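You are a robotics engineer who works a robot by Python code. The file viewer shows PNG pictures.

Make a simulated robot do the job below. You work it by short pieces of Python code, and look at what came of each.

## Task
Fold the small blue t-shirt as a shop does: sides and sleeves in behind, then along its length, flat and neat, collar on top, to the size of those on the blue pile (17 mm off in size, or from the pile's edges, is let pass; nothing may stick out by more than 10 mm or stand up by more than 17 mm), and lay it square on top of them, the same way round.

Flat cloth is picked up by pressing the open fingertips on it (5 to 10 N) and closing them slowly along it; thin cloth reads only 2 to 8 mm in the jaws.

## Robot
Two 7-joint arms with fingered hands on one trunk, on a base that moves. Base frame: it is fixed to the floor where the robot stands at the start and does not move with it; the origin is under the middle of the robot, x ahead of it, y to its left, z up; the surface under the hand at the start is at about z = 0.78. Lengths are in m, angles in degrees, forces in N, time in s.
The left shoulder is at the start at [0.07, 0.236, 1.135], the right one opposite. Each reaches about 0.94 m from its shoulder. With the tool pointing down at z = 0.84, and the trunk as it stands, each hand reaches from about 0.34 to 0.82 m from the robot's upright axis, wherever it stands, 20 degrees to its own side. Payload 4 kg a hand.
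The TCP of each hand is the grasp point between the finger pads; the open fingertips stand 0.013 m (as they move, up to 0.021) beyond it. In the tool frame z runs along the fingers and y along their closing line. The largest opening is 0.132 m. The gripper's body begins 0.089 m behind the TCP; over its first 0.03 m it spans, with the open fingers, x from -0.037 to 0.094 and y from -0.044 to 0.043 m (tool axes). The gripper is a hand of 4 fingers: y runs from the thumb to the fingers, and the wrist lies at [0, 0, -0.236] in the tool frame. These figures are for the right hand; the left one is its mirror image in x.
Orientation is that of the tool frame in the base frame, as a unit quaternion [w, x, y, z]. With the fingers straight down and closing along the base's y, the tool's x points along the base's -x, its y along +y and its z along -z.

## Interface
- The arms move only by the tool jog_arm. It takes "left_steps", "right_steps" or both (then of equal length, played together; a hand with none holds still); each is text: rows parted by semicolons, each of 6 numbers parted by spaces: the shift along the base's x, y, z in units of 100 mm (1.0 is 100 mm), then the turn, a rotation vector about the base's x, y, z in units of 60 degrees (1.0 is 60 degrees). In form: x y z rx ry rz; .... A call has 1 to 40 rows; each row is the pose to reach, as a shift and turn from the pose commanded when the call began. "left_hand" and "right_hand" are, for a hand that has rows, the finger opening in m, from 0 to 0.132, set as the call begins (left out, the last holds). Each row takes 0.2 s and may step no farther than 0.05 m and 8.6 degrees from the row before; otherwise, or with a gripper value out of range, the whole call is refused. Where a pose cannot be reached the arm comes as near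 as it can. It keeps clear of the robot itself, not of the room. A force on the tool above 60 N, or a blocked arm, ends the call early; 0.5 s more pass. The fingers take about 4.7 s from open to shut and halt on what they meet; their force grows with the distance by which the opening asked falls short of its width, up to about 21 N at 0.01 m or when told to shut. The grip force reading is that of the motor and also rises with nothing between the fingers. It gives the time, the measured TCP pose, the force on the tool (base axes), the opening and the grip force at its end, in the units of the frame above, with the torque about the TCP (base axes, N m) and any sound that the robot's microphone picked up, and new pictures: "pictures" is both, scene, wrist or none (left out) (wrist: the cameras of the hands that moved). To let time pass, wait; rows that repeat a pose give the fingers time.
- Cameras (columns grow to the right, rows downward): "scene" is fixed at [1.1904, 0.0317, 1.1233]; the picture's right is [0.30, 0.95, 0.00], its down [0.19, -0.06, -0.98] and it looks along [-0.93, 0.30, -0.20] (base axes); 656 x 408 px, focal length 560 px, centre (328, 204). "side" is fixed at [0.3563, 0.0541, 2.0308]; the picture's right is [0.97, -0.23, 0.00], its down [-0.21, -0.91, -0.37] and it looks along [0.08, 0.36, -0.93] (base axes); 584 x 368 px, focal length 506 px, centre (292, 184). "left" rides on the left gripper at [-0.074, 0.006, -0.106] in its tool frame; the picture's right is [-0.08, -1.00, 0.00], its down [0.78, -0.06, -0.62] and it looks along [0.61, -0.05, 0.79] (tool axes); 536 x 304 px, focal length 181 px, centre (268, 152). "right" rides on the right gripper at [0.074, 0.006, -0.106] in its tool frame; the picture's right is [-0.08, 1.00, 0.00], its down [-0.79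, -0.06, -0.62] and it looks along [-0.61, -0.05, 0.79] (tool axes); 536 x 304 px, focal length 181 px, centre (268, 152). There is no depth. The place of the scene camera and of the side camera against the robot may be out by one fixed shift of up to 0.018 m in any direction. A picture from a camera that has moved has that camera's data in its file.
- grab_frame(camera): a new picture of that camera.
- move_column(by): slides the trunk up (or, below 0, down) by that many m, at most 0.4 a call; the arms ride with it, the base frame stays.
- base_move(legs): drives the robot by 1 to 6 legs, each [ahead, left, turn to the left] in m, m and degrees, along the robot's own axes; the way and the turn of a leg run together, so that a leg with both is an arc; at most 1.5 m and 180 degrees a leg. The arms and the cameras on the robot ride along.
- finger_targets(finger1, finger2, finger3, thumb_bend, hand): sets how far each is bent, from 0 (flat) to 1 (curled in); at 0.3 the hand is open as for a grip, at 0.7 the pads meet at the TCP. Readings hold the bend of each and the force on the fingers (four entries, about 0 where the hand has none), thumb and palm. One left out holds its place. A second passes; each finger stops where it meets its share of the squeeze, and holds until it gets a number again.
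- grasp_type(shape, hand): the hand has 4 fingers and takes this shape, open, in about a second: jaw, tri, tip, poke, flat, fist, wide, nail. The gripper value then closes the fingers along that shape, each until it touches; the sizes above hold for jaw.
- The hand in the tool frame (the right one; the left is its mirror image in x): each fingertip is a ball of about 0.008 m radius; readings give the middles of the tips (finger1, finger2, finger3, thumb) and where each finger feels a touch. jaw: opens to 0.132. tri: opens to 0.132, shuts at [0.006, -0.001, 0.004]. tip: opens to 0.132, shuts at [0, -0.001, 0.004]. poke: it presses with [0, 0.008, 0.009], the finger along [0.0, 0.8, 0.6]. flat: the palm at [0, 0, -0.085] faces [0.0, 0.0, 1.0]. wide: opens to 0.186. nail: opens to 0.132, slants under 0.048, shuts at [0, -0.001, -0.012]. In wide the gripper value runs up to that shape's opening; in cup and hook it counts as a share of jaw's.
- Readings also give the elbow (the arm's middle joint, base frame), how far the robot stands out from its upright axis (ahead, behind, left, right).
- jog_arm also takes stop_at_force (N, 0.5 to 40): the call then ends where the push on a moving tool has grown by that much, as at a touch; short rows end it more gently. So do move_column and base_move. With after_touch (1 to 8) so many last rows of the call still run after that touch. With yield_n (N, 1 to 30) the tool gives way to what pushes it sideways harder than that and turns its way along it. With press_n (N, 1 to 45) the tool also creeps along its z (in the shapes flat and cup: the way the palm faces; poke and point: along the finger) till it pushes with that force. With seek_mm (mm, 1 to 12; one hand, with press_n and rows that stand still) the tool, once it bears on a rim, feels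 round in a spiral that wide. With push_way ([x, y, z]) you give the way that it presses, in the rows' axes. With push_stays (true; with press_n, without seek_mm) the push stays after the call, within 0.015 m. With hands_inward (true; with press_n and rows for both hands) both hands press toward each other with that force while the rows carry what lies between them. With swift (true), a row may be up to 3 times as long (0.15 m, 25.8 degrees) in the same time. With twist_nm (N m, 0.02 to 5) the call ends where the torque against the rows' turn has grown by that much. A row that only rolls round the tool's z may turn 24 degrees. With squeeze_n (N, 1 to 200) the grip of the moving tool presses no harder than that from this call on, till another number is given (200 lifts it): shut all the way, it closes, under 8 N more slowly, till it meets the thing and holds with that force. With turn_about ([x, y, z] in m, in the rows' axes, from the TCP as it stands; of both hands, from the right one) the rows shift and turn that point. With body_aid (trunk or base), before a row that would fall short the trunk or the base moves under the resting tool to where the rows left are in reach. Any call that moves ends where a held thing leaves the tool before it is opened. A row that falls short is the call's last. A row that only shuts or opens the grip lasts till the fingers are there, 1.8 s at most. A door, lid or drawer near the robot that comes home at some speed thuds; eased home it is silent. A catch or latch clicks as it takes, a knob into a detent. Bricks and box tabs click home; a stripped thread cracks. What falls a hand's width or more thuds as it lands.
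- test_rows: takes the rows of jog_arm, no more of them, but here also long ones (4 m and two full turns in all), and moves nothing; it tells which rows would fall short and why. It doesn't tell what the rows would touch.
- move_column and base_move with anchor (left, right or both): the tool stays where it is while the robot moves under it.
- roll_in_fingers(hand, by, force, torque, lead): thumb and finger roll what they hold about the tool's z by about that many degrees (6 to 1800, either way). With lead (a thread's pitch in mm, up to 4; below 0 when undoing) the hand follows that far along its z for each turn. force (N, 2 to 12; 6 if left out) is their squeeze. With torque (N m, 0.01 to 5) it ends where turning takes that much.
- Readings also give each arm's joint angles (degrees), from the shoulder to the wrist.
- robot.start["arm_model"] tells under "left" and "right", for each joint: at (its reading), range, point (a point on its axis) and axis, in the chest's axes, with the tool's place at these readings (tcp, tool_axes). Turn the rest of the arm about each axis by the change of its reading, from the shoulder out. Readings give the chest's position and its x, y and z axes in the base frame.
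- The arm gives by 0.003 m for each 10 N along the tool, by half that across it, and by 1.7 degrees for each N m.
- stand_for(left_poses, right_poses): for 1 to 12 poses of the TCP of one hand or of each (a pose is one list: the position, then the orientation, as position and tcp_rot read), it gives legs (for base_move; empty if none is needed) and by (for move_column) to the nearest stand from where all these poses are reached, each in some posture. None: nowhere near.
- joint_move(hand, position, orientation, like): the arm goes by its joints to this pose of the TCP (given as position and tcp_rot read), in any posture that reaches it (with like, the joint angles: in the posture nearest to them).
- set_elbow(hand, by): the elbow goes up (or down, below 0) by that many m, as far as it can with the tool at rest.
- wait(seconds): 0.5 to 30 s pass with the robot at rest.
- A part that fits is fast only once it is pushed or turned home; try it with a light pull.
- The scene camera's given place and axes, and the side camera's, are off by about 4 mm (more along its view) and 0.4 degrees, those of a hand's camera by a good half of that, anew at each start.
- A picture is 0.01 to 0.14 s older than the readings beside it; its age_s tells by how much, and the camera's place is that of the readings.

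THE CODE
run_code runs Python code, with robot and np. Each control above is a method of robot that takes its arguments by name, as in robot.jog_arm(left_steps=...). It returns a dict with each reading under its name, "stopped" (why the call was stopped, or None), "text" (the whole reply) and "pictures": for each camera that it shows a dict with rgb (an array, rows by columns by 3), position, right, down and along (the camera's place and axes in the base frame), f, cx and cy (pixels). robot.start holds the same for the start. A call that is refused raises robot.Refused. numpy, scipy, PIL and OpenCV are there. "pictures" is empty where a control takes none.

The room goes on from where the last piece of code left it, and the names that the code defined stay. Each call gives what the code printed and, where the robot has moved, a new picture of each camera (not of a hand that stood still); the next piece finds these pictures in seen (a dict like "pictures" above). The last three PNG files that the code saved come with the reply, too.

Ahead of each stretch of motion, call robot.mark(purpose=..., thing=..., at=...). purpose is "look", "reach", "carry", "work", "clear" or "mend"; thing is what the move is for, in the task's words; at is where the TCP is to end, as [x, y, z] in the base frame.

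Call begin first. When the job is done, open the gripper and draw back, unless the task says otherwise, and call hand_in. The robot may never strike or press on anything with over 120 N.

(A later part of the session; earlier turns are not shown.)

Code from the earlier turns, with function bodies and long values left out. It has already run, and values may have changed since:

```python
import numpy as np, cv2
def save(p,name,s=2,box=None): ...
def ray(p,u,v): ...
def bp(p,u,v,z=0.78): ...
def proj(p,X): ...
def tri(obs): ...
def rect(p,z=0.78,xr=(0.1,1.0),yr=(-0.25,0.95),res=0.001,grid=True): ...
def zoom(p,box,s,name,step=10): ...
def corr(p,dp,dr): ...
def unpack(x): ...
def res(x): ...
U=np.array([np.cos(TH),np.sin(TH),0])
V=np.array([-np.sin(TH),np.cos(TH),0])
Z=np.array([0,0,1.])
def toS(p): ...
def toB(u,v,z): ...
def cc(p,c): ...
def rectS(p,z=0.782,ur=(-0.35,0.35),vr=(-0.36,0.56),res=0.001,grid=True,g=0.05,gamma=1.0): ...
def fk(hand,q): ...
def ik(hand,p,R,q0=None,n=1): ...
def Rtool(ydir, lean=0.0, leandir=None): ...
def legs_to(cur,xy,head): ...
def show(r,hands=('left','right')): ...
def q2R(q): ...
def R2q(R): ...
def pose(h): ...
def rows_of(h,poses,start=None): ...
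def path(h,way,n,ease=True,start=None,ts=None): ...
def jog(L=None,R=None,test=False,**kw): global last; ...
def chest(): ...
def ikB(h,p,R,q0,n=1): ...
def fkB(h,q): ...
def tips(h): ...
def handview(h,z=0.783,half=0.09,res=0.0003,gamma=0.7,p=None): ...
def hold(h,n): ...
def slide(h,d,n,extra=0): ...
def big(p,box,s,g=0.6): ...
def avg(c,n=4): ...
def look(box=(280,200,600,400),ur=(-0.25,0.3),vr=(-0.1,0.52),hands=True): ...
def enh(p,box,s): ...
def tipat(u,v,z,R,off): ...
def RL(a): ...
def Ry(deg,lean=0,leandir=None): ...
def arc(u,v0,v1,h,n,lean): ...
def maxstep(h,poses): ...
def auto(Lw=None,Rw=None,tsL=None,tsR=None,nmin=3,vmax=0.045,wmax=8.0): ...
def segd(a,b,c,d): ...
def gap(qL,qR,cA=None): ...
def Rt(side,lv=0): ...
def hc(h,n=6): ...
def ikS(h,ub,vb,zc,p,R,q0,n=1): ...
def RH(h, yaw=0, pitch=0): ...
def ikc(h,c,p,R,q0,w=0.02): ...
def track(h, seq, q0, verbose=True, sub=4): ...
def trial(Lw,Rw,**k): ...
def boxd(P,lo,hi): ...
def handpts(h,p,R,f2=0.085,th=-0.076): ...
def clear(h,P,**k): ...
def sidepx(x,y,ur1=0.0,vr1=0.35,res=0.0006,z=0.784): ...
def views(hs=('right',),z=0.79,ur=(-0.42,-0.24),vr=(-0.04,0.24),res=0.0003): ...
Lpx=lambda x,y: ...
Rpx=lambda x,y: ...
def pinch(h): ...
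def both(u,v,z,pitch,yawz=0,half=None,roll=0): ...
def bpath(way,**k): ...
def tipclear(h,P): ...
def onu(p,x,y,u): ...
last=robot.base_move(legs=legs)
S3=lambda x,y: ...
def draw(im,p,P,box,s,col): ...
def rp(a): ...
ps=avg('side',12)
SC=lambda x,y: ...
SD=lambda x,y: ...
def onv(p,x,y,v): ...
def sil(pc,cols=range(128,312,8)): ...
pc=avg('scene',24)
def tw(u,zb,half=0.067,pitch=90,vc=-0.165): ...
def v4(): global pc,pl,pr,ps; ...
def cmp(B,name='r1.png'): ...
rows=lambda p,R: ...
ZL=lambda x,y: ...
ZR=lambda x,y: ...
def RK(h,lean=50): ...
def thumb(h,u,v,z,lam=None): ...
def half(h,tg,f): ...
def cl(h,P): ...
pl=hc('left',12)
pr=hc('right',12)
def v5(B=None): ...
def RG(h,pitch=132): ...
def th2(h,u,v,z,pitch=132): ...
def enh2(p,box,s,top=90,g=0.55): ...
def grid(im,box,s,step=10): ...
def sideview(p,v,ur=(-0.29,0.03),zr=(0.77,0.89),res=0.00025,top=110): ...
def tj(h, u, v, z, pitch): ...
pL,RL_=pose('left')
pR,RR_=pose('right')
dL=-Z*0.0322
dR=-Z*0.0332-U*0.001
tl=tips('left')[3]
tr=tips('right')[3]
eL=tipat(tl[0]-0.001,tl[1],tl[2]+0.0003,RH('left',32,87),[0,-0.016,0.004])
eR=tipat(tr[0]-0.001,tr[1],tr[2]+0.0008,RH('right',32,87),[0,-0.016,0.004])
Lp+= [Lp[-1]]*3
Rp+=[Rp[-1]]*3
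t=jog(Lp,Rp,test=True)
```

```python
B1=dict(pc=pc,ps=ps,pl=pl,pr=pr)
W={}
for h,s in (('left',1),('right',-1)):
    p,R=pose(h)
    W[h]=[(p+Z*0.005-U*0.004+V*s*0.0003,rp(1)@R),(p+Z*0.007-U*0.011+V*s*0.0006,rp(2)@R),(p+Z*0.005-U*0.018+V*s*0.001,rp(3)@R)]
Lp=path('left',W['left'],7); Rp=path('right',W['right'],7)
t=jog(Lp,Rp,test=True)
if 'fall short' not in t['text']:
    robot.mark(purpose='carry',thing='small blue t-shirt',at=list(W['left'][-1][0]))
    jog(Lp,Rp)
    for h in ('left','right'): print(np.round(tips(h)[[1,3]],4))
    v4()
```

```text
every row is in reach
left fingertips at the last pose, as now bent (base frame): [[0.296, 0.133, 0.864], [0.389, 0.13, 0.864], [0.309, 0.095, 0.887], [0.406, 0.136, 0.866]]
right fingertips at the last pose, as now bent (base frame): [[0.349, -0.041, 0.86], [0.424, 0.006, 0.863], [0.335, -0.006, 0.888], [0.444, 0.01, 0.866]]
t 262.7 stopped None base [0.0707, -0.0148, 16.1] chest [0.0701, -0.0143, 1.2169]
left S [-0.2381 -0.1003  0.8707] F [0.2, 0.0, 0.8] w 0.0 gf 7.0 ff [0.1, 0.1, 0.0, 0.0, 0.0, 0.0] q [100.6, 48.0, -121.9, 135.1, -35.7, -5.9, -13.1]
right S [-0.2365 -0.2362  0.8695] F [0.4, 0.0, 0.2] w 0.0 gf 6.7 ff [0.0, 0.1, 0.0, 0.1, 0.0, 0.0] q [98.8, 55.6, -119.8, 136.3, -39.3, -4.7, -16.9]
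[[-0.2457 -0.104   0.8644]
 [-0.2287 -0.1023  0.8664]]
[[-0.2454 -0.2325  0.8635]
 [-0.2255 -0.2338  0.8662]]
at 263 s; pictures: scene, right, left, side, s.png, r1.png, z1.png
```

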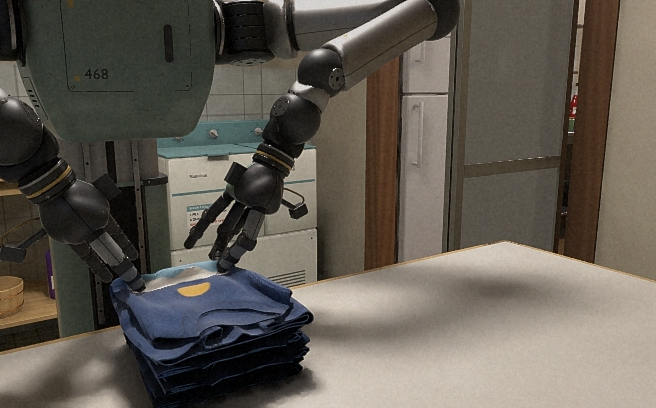

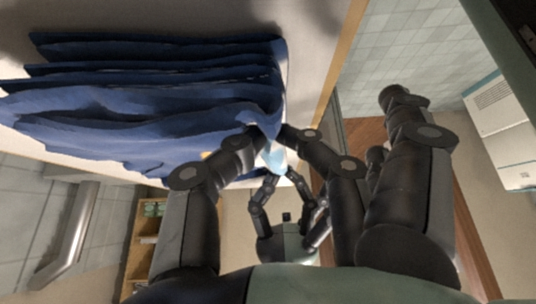

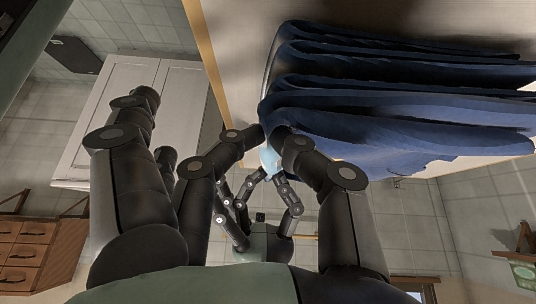

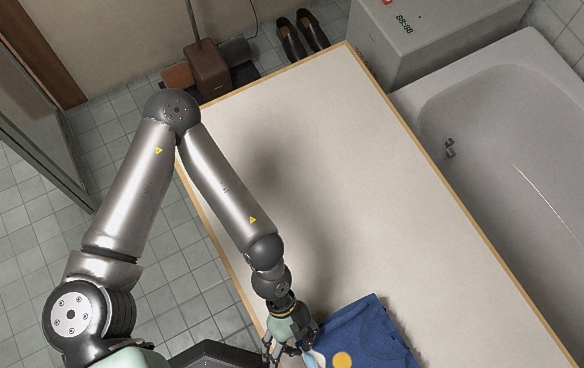

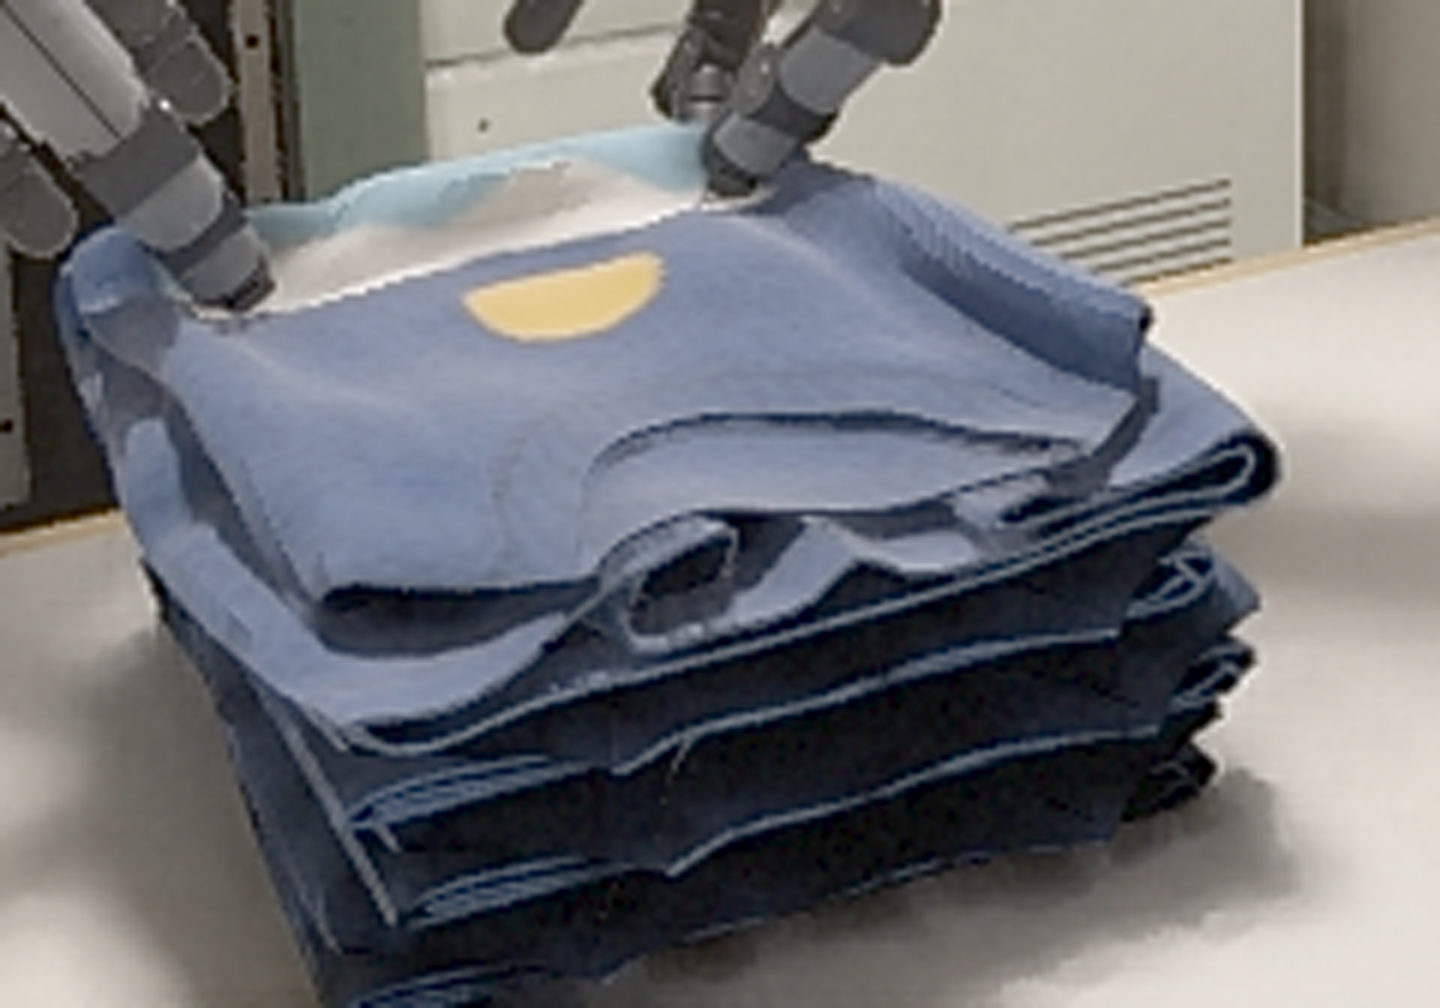

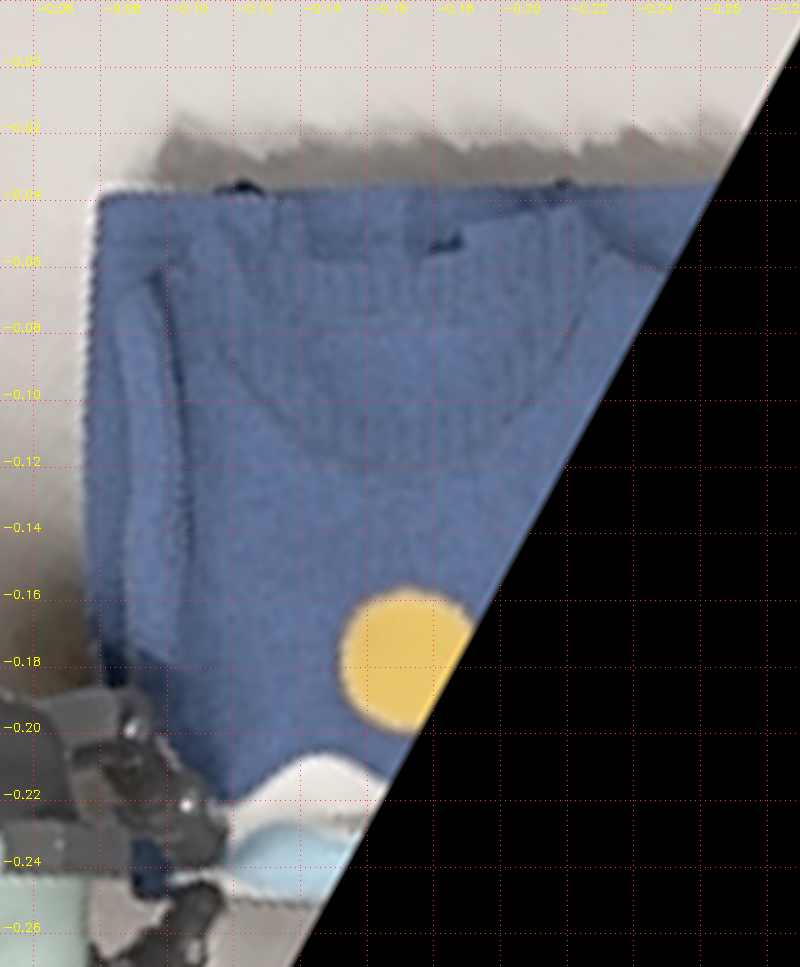

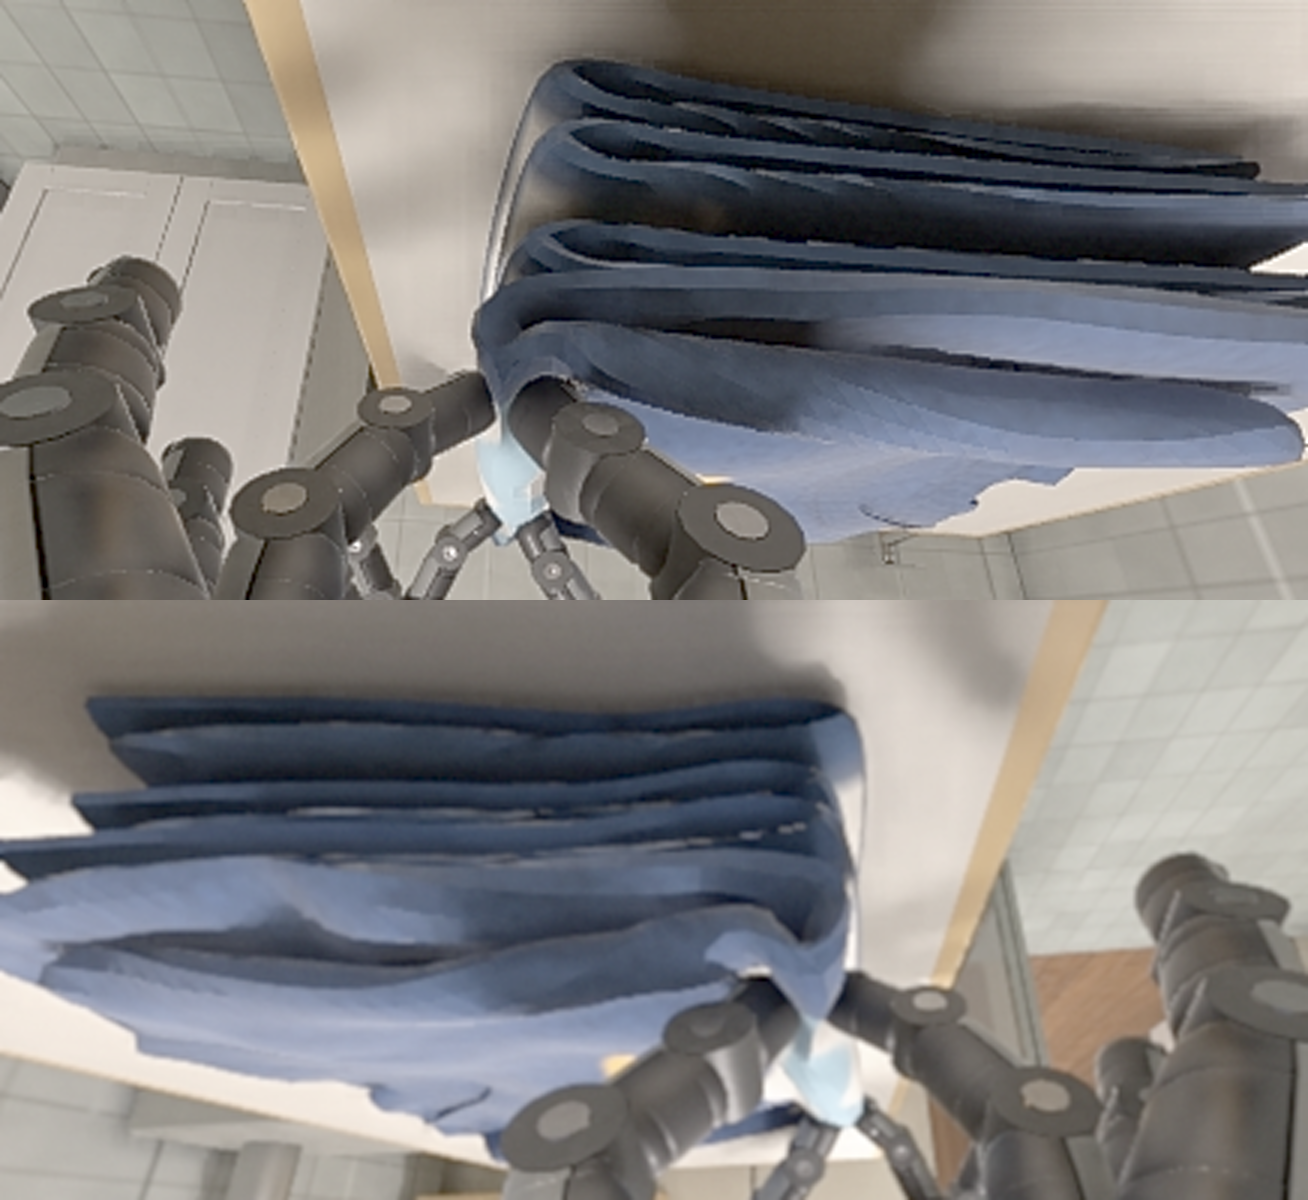

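```python
B2=dict(pc=pc,ps=ps,pl=pl,pr=pr)
W={}
for h,s in (('left',1),('right',-1)):
    p,R=pose(h)
    W[h]=[(p-Z*0.0025-U*(0.006 if h=='left' else 0.007),R)]
Lp=path('left',W['left'],3); Rp=path('right',W['right'],3)
t=jog(Lp,Rp,test=True)
if 'fall short' not in t['text']:
    robot.mark(purpose='carry',thing='small blue t-shirt',at=list(W['left'][-1][0]))
    jog(Lp,Rp)
    if not last['stopped']:
        W={}
        for h,s in (('left',1),('right',-1)):
            p,R=pose(h)
            W[h]=[(p-U*0.002+Z*0.0005,R),(p-U*0.003+Z*0.003,R),(p-U*0.003+Z*0.016,R),(p+U*0.004+Z*0.032,R)]
        ts=[0,0.25,0.5,0.75,1]
        Lp=path('left',W['left'],8,ease=False,ts=ts); Rp=path('right',W['right'],8,ease=False,ts=ts)
        t=jog(Lp,Rp,test=True)
        robot.mark(purpose='clear',thing='small blue t-shirt',at=list(W['left'][-1][0]))
        jog(Lp,Rp,left_hand=0.022,right_hand=0.022)
    for h in ('left','right'): print(np.round(tips(h)[[1,3]],4))
    v4()
```

```text
every row is in reach
left fingertips at the last pose, as now bent (base frame): [[0.31, 0.13, 0.852], [0.384, 0.129, 0.862], [0.321, 0.093, 0.876], [0.401, 0.135, 0.864]]
right fingertips at the last pose, as now bent (base frame): [[0.357, -0.034, 0.851], [0.417, 0.004, 0.861], [0.344, 0.002, 0.876], [0.437, 0.008, 0.863]]
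t 263.6 stopped None base [0.0707, -0.0148, 16.1] chest [0.07, -0.0143, 1.2169]
left S [-0.2437 -0.0997  0.8686] F [0.2, 0.2, 1.0] w 0.0 gf 6.8 ff [0.0, 0.0, 0.1, 0.0, 0.1, 0.1] q [100.1, 48.2, -122.1, 135.8, -35.6, -7.0, -13.2]
right S [-0.2436 -0.2362  0.8669] F [1.1, 0.4, 0.6] w 0.0 gf 7.3 ff [0.0, 0.0, 0.0, 0.0, 0.1, 0.0] q [98.1, 56.2, -120.0, 137.0, -38.9, -5.4, -17.2]
every row is in reach
left fingertips at the last pose, as now bent (base frame): [[0.314, 0.132, 0.885], [0.387, 0.13, 0.894], [0.325, 0.094, 0.908], [0.404, 0.136, 0.896]]
right fingertips at the last pose, as now bent (base frame): [[0.361, -0.033, 0.883], [0.421, 0.005, 0.893], [0.35, 0.004, 0.908], [0.441, 0.009, 0.895]]
t 265.8 stopped None base [0.0707, -0.0148, 16.1] chest [0.07, -0.0143, 1.2164]
left S [-0.2398 -0.1     0.9002] F [-0.4, 0.0, 0.3] w 0.023 gf 0.1 ff [0.0, 0.0, 0.0, 0.0, 0.0, 0.0] q [105.3, 49.0, -120.5, 137.6, -37.8, -3.0, -8.9]
right S [-0.2395 -0.2359  0.8991] F [-0.2, -0.3, -0.1] w 0.024 gf 0.1 ff [0.0, 0.0, 0.0, 0.0, 0.0, 0.0] q [103.5, 56.8, -118.4, 138.9, -41.6, -1.3, -12.7]
[[-0.2603 -0.1023  0.8963]
 [-0.2188 -0.1019  0.898 ]]
[[-0.2586 -0.2339  0.8954]
 [-0.2176 -0.2336  0.8971]]
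at 266 s; pictures: scene, right, left, side, s.png, r1.png, z1.png
```

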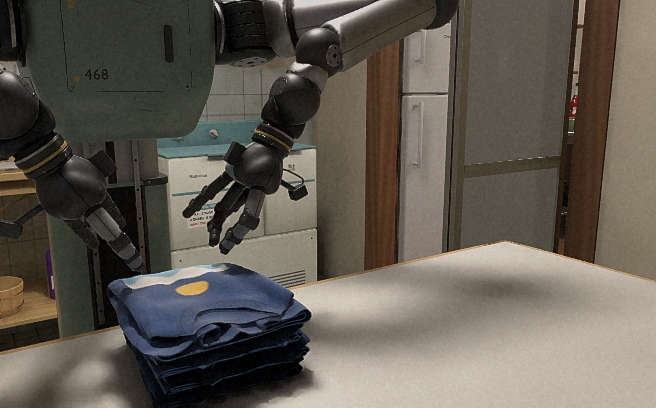

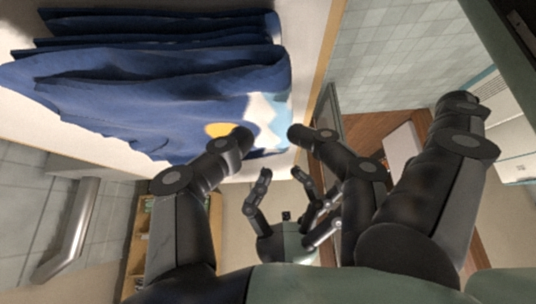

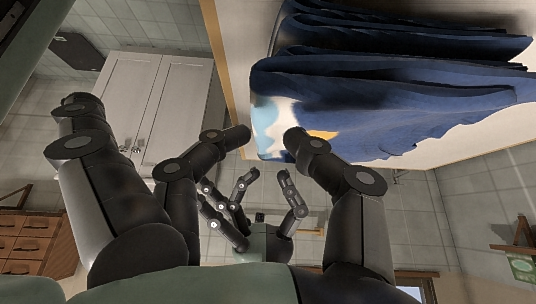

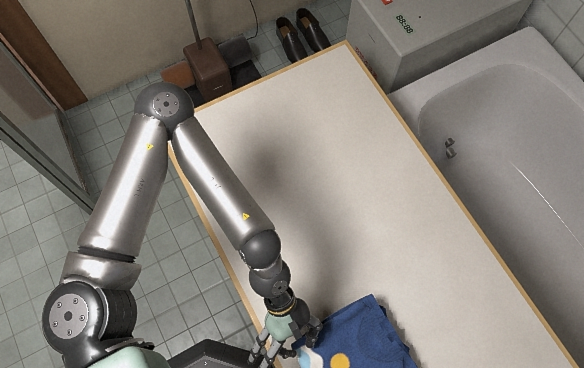

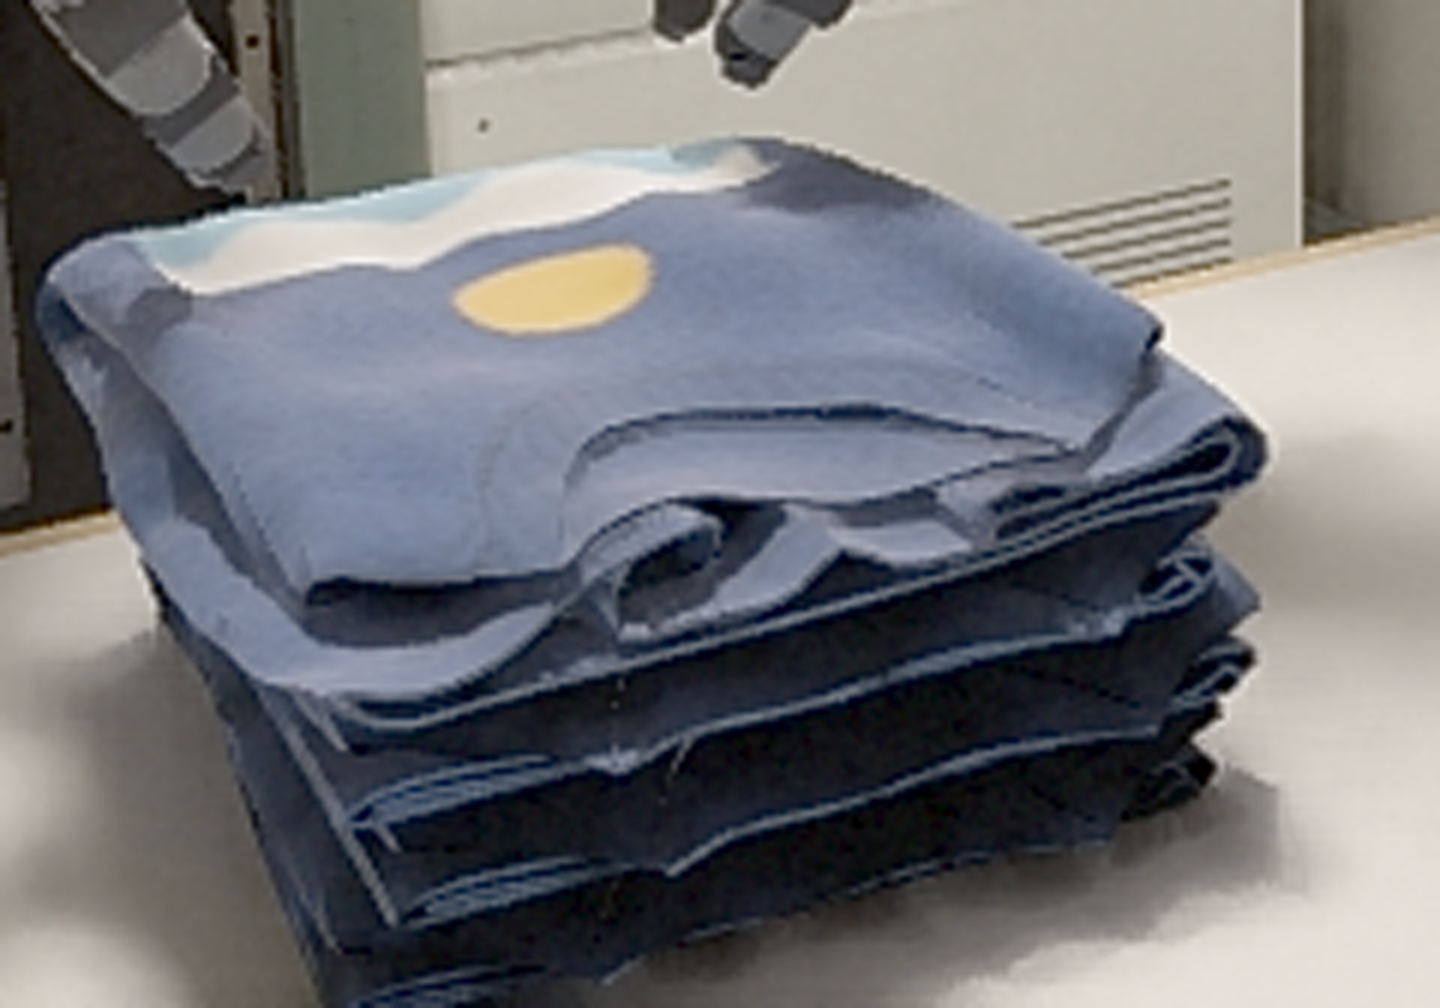

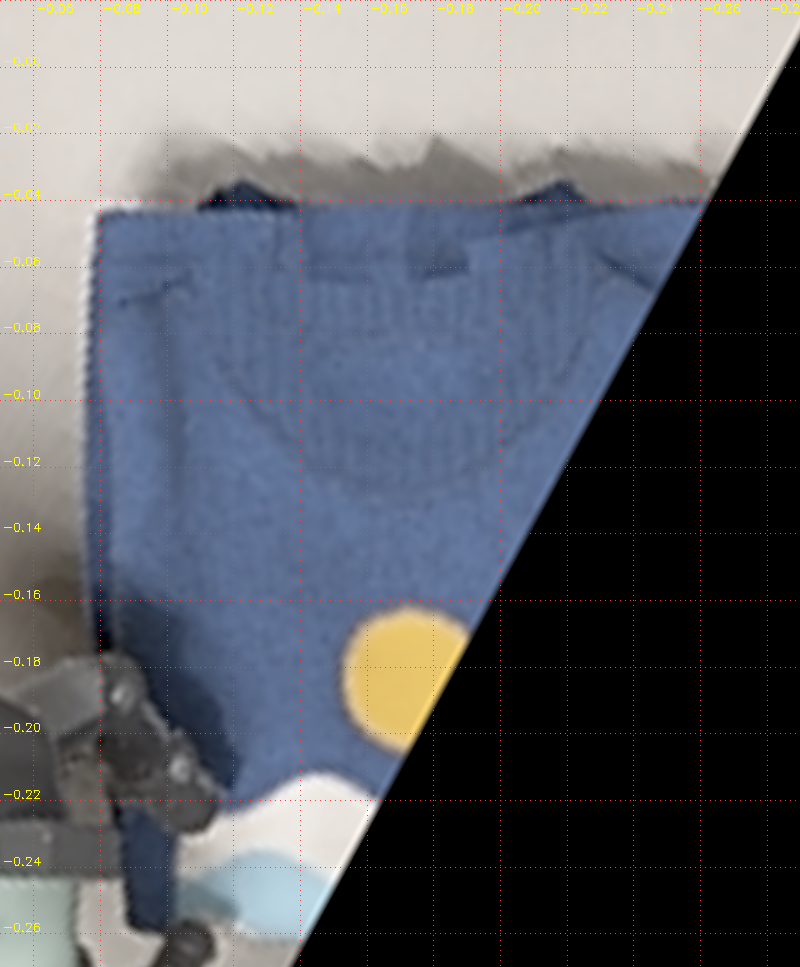

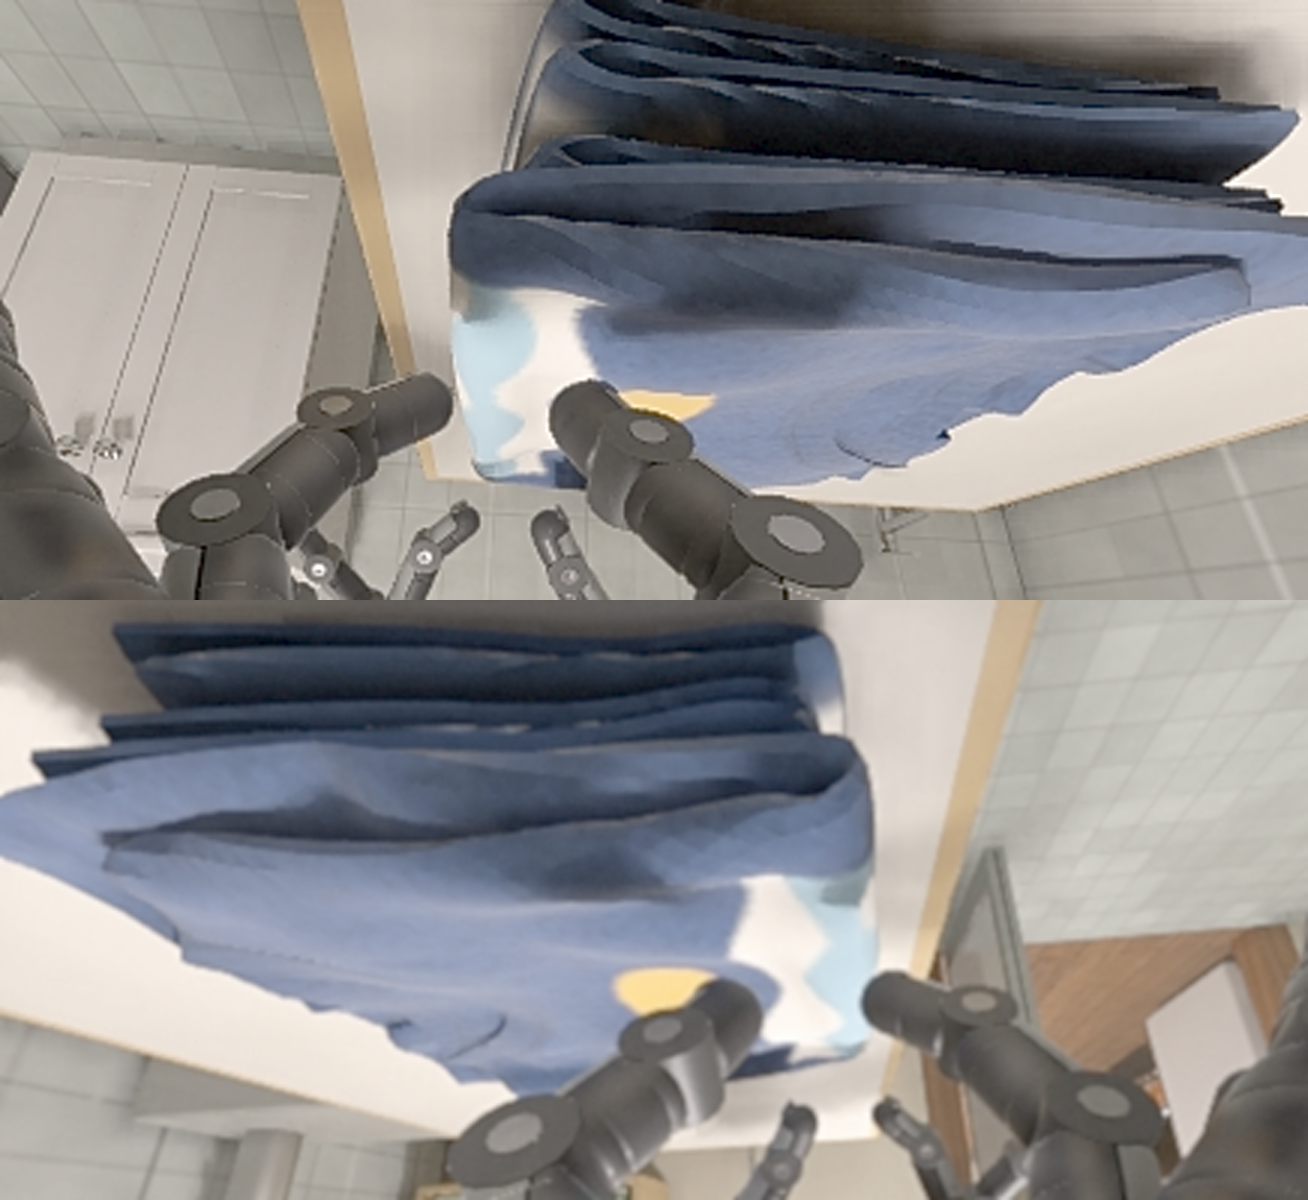

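```python
B3=dict(pc=pc,ps=ps,pl=pl,pr=pr)
print(last['left_fingertips'],last['right_fingertips'])
e=tw(-0.118,0.8555,half=0.068,pitch=94,vc=-0.169)
a=tw(-0.124,0.872,half=0.068,pitch=94,vc=-0.169)
b=tw(-0.16,0.890,half=0.068,pitch=93,vc=-0.169)
for (p,R),h in zip(e,('left','right')): print(np.round([toS(p+R@np.array(t)) for t in last[h+'_fingertips']],4))
Lp=path('left',[b[0],a[0],e[0]],10,ts=[0,0.42,0.72,1]); Rp=path('right',[b[1],a[1],e[1]],10,ts=[0,0.42,0.72,1])
t=jog(Lp,Rp,test=True)
for P,h in ((Lp,'left'),(Rp,'right')):
    print(np.round([toS(p+R@np.array(last[h+'_fingertips'][0])) for p,R in P],3))
```

```text
[[-0.0226, 0.1018, -0.0111], [0.0, 0.0205, 0.0045], [0.0235, 0.1024, -0.0122], [0.0003, -0.021, 0.0029]] [[0.0231, 0.1023, -0.012], [0.0004, 0.0191, 0.0042], [-0.023, 0.1029, -0.0118], [-0.001, -0.0219, 0.003]]
[[-0.2198 -0.0739  0.8711]
 [-0.1388 -0.1013  0.8642]
 [-0.2186 -0.1124  0.8965]
 [-0.0972 -0.1007  0.8628]]
[[-0.2214 -0.2651  0.8716]
 [-0.1385 -0.2373  0.8641]
 [-0.2203 -0.2259  0.8958]
 [-0.0975 -0.2367  0.8629]]
every row is in reach
left fingertips at the last pose, as now bent (base frame): [[0.406, 0.167, 0.871], [0.492, 0.162, 0.863], [0.418, 0.13, 0.896], [0.532, 0.173, 0.861]]
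right fingertips at the last pose, as now bent (base frame): [[0.456, -0.019, 0.871], [0.528, 0.031, 0.863], [0.446, 0.019, 0.895], [0.567, 0.041, 0.862]]
[[-0.328 -0.074  0.898]
 [-0.31  -0.074  0.9  ]
 [-0.289 -0.074  0.901]
 [-0.269 -0.074  0.903]
 [-0.25  -0.074  0.902]
 [-0.233 -0.074  0.894]
 [-0.225 -0.074  0.886]
 [-0.222 -0.074  0.88 ]
 [-0.22  -0.074  0.875]
 [-0.22  -0.074  0.871]]
[[-0.328 -0.262  0.899]
 [-0.311 -0.263  0.9  ]
 [-0.291 -0.264  0.902]
 [-0.271 -0.265  0.904]
 [-0.252 -0.265  0.903]
 [-0.234 -0.265  0.894]
 [-0.226 -0.265  0.886]
 [-0.223 -0.265  0.88 ]
 [-0.222 -0.265  0.875]
 [-0.221 -0.265  0.872]]
at 266 s; pictures: scene, side
```

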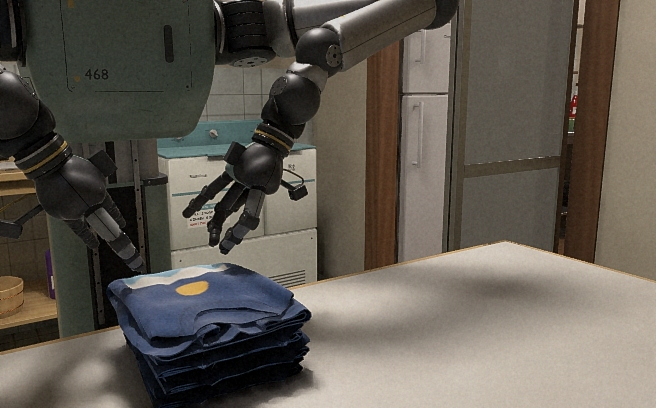

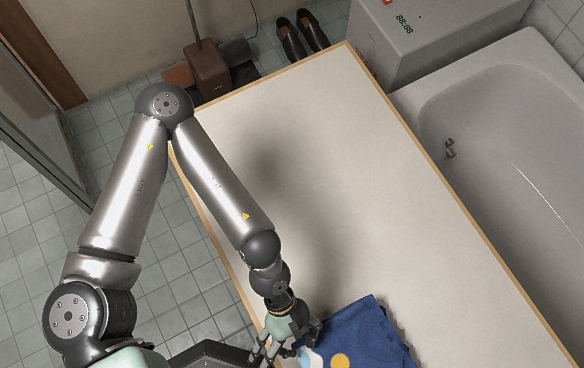

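```python
e=tw(-0.116,0.856,half=0.068,pitch=97,vc=-0.169)
a=tw(-0.122,0.872,half=0.068,pitch=97,vc=-0.169)
b=tw(-0.16,0.890,half=0.068,pitch=95,vc=-0.169)
for (p,R),h in zip(e,('left','right')): print(np.round([toS(p+R@np.array(t)) for t in last[h+'_fingertips']],4))
Lp=path('left',[b[0],a[0],e[0]],10,ts=[0,0.42,0.72,1]); Rp=path('right',[b[1],a[1],e[1]],10,ts=[0,0.42,0.72,1])
t=jog(Lp,Rp,test=True)
if 'fall short' not in t['text']:
    robot.mark(purpose='reach',thing='small blue t-shirt',at=list(e[0][0]))
    jog(Lp,Rp)
    for h in ('left','right'): print(np.round(tips(h),4))
    v4()
```

```text
[[-0.2172 -0.0739  0.8769]
 [-0.1367 -0.1013  0.8658]
 [-0.2147 -0.1124  0.9022]
 [-0.0953 -0.1007  0.8622]]
[[-0.2188 -0.2651  0.8775]
 [-0.1365 -0.2373  0.8656]
 [-0.2165 -0.2259  0.9016]
 [-0.0955 -0.2367  0.8624]]
every row is in reach
left fingertips at the last pose, as now bent (base frame): [[0.408, 0.168, 0.877], [0.494, 0.162, 0.865], [0.422, 0.131, 0.901], [0.533, 0.174, 0.861]]
right fingertips at the last pose, as now bent (base frame): [[0.459, -0.018, 0.877], [0.53, 0.031, 0.865], [0.45, 0.02, 0.901], [0.569, 0.041, 0.862]]
t 268.3 stopped None base [0.0706, -0.0148, 16.1] chest [0.0703, -0.0142, 1.2178]
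left S [-0.1157 -0.0989  0.8672] F [-1.1, -0.2, 2.7] w 0.0232 gf 0.0 ff [0.0, 0.1, 0.0, 0.1, 0.0, 0.0] q [100.2, 38.7, -120.2, 107.3, -36.7, 18.8, -17.1]
right S [-0.1172 -0.2391  0.867 ] F [-0.3, -0.1, 0.6] w 0.024 gf 0.0 ff [0.0, 0.0, 0.0, 0.0, 0.0, 0.0] q [99.3, 44.7, -118.1, 109.0, -41.1, 18.4, -21.0]
[[-0.2171 -0.0739  0.877 ]
 [-0.1365 -0.1013  0.8659]
 [-0.2146 -0.1123  0.9024]
 [-0.0958 -0.1003  0.8622]]
[[-0.2189 -0.2655  0.877 ]
 [-0.1366 -0.2373  0.8655]
 [-0.2168 -0.2262  0.9011]
 [-0.0957 -0.2365  0.8624]]
at 268 s; pictures: scene, right, left, side, s.png, r1.png, z1.png
```

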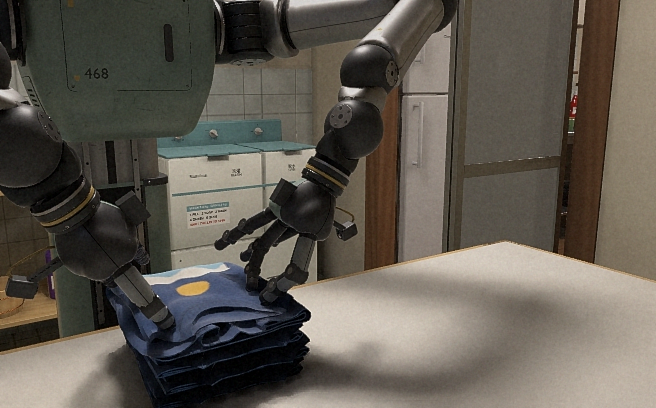

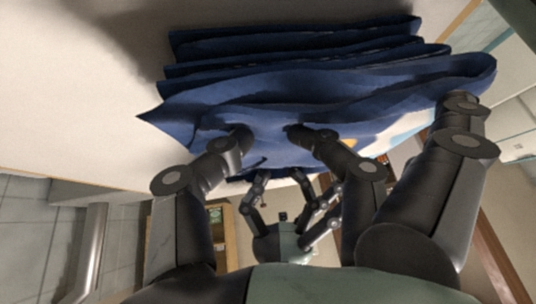

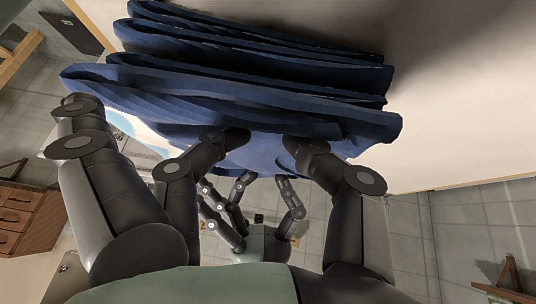

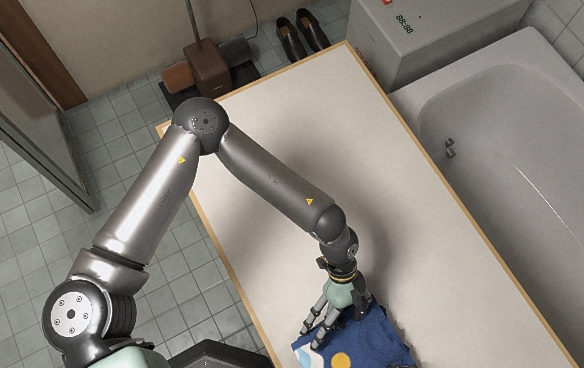

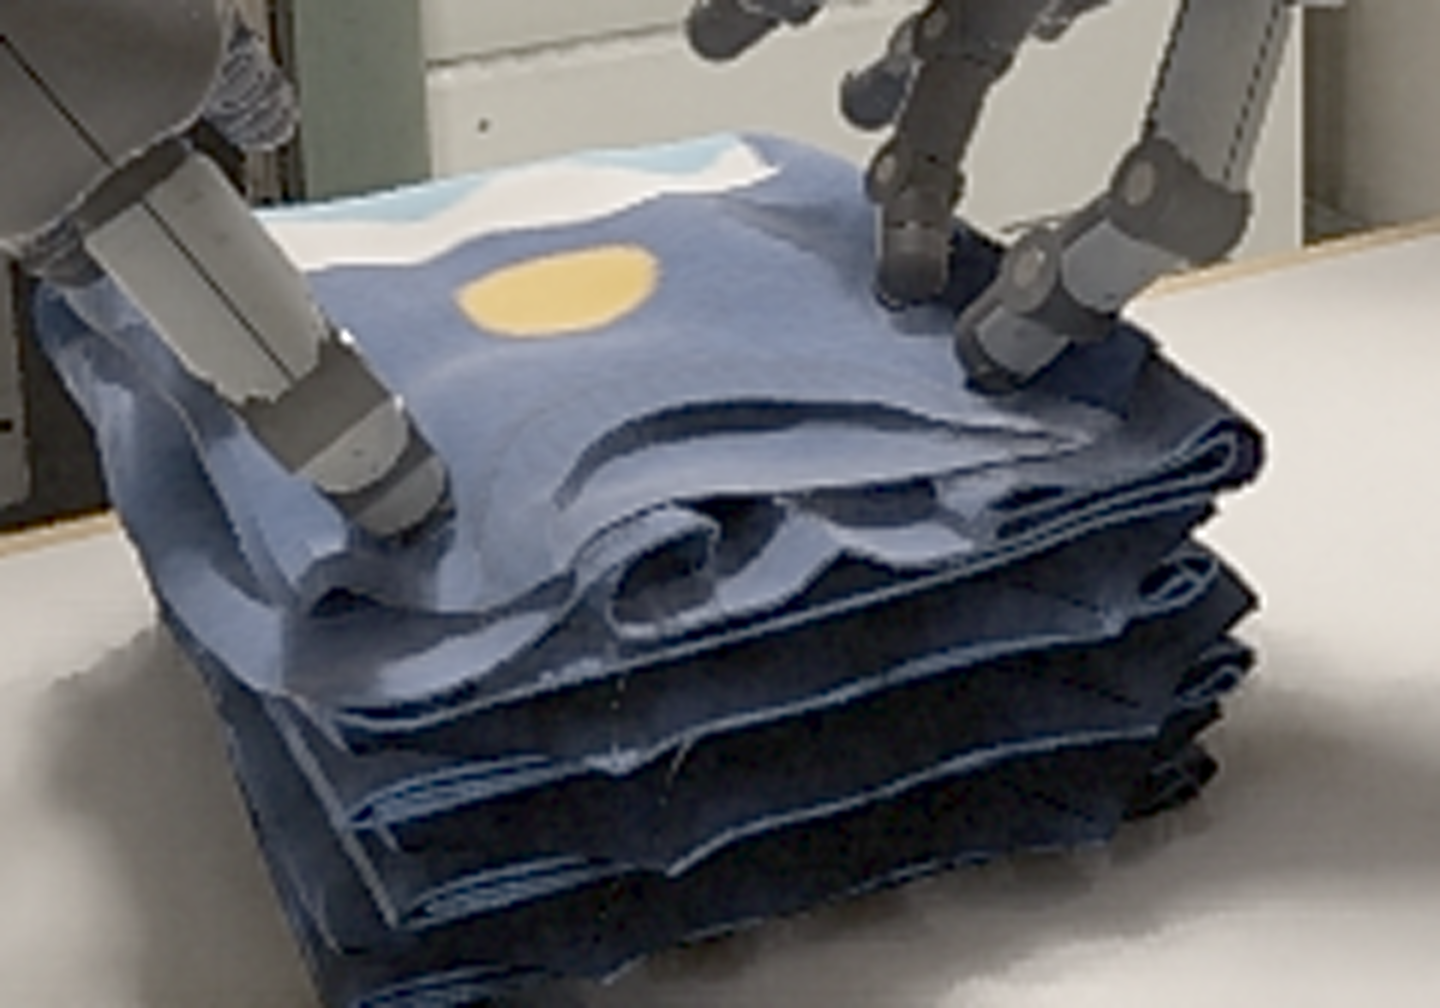

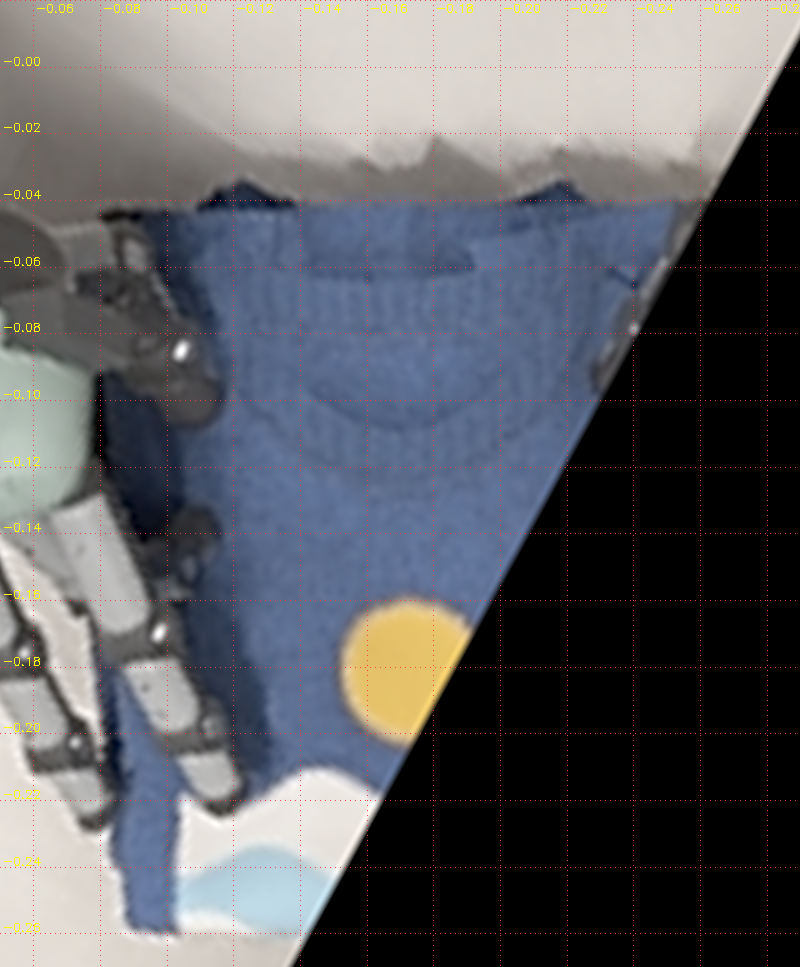

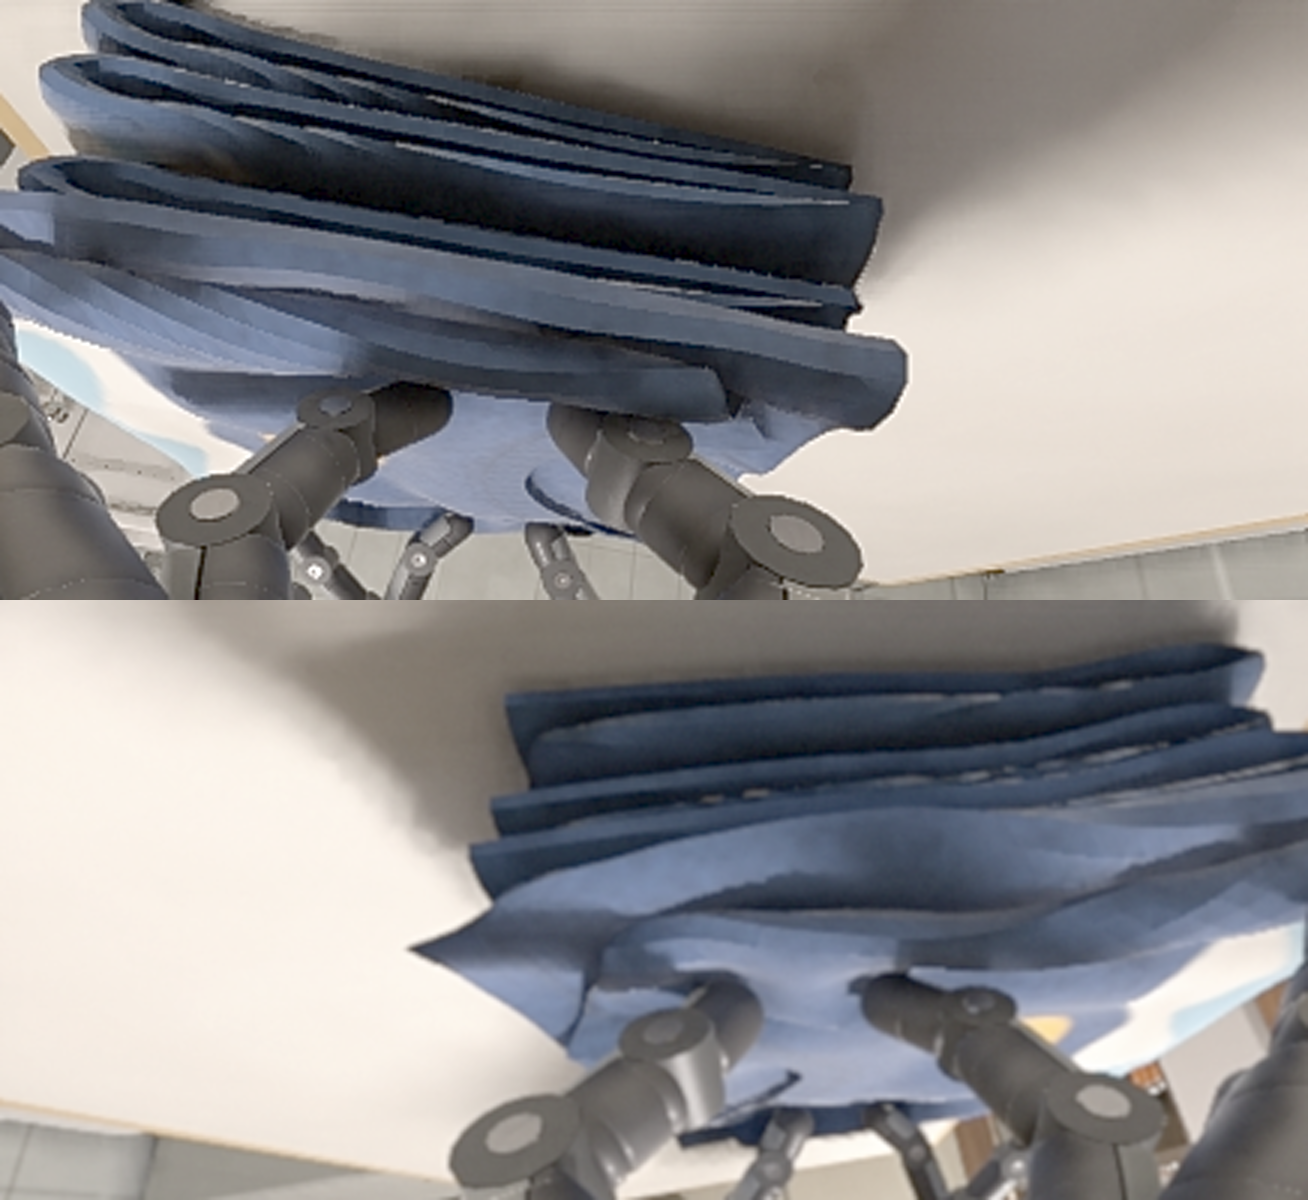

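```python
B4=dict(pc=pc,ps=ps,pl=pl,pr=pr)
pL,RL_=pose('left'); pR,RR_=pose('right')
eL=(pL+U*0.019+V*0.002+Z*0.0008,RL_); eR=(pR+U*0.017-V*0.003+Z*0.0005,RR_)
Lp=path('left',[eL],6); Rp=path('right',[eR],6)
t=jog(Lp,Rp,test=True)
if 'fall short' not in t['text']:
    robot.mark(purpose='work',thing='small blue t-shirt',at=list(eL[0]))
    jog(Lp,Rp)
    for h in ('left','right'): print(np.round(tips(h)[[1,3]],4))
    v4()
```

```text
every row is in reach
left fingertips at the last pose, as now bent (base frame): [[0.426, 0.175, 0.878], [0.512, 0.169, 0.866], [0.44, 0.138, 0.902], [0.55, 0.181, 0.862]]
right fingertips at the last pose, as now bent (base frame): [[0.476, -0.017, 0.878], [0.547, 0.033, 0.865], [0.467, 0.022, 0.902], [0.586, 0.043, 0.862]]
t 269.9 stopped None base [0.0707, -0.0147, 16.1] chest [0.0705, -0.0141, 1.2177]
left S [-0.0971 -0.0972  0.8676] F [-1.1, 0.1, 1.5] w 0.0227 gf 0.1 ff [0.0, 0.0, 0.1, 0.0, 0.0, 0.1] q [99.9, 37.4, -120.0, 103.4, -37.1, 21.3, -18.3]
right S [-0.1007 -0.2429  0.8669] F [-0.4, 0.4, 0.3] w 0.0219 gf 0.1 ff [0.0, 0.0, 0.1, 0.1, 0.0, 0.0] q [99.1, 43.6, -117.9, 105.5, -41.5, 20.6, -22.3]
[[-0.118  -0.0995  0.8664]
 [-0.0766 -0.0998  0.8614]]
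[[-0.1201 -0.2411  0.8654]
 [-0.0806 -0.2411  0.8612]]
at 270 s; pictures: scene, right, left, side, s.png, r1.png, z1.png
```

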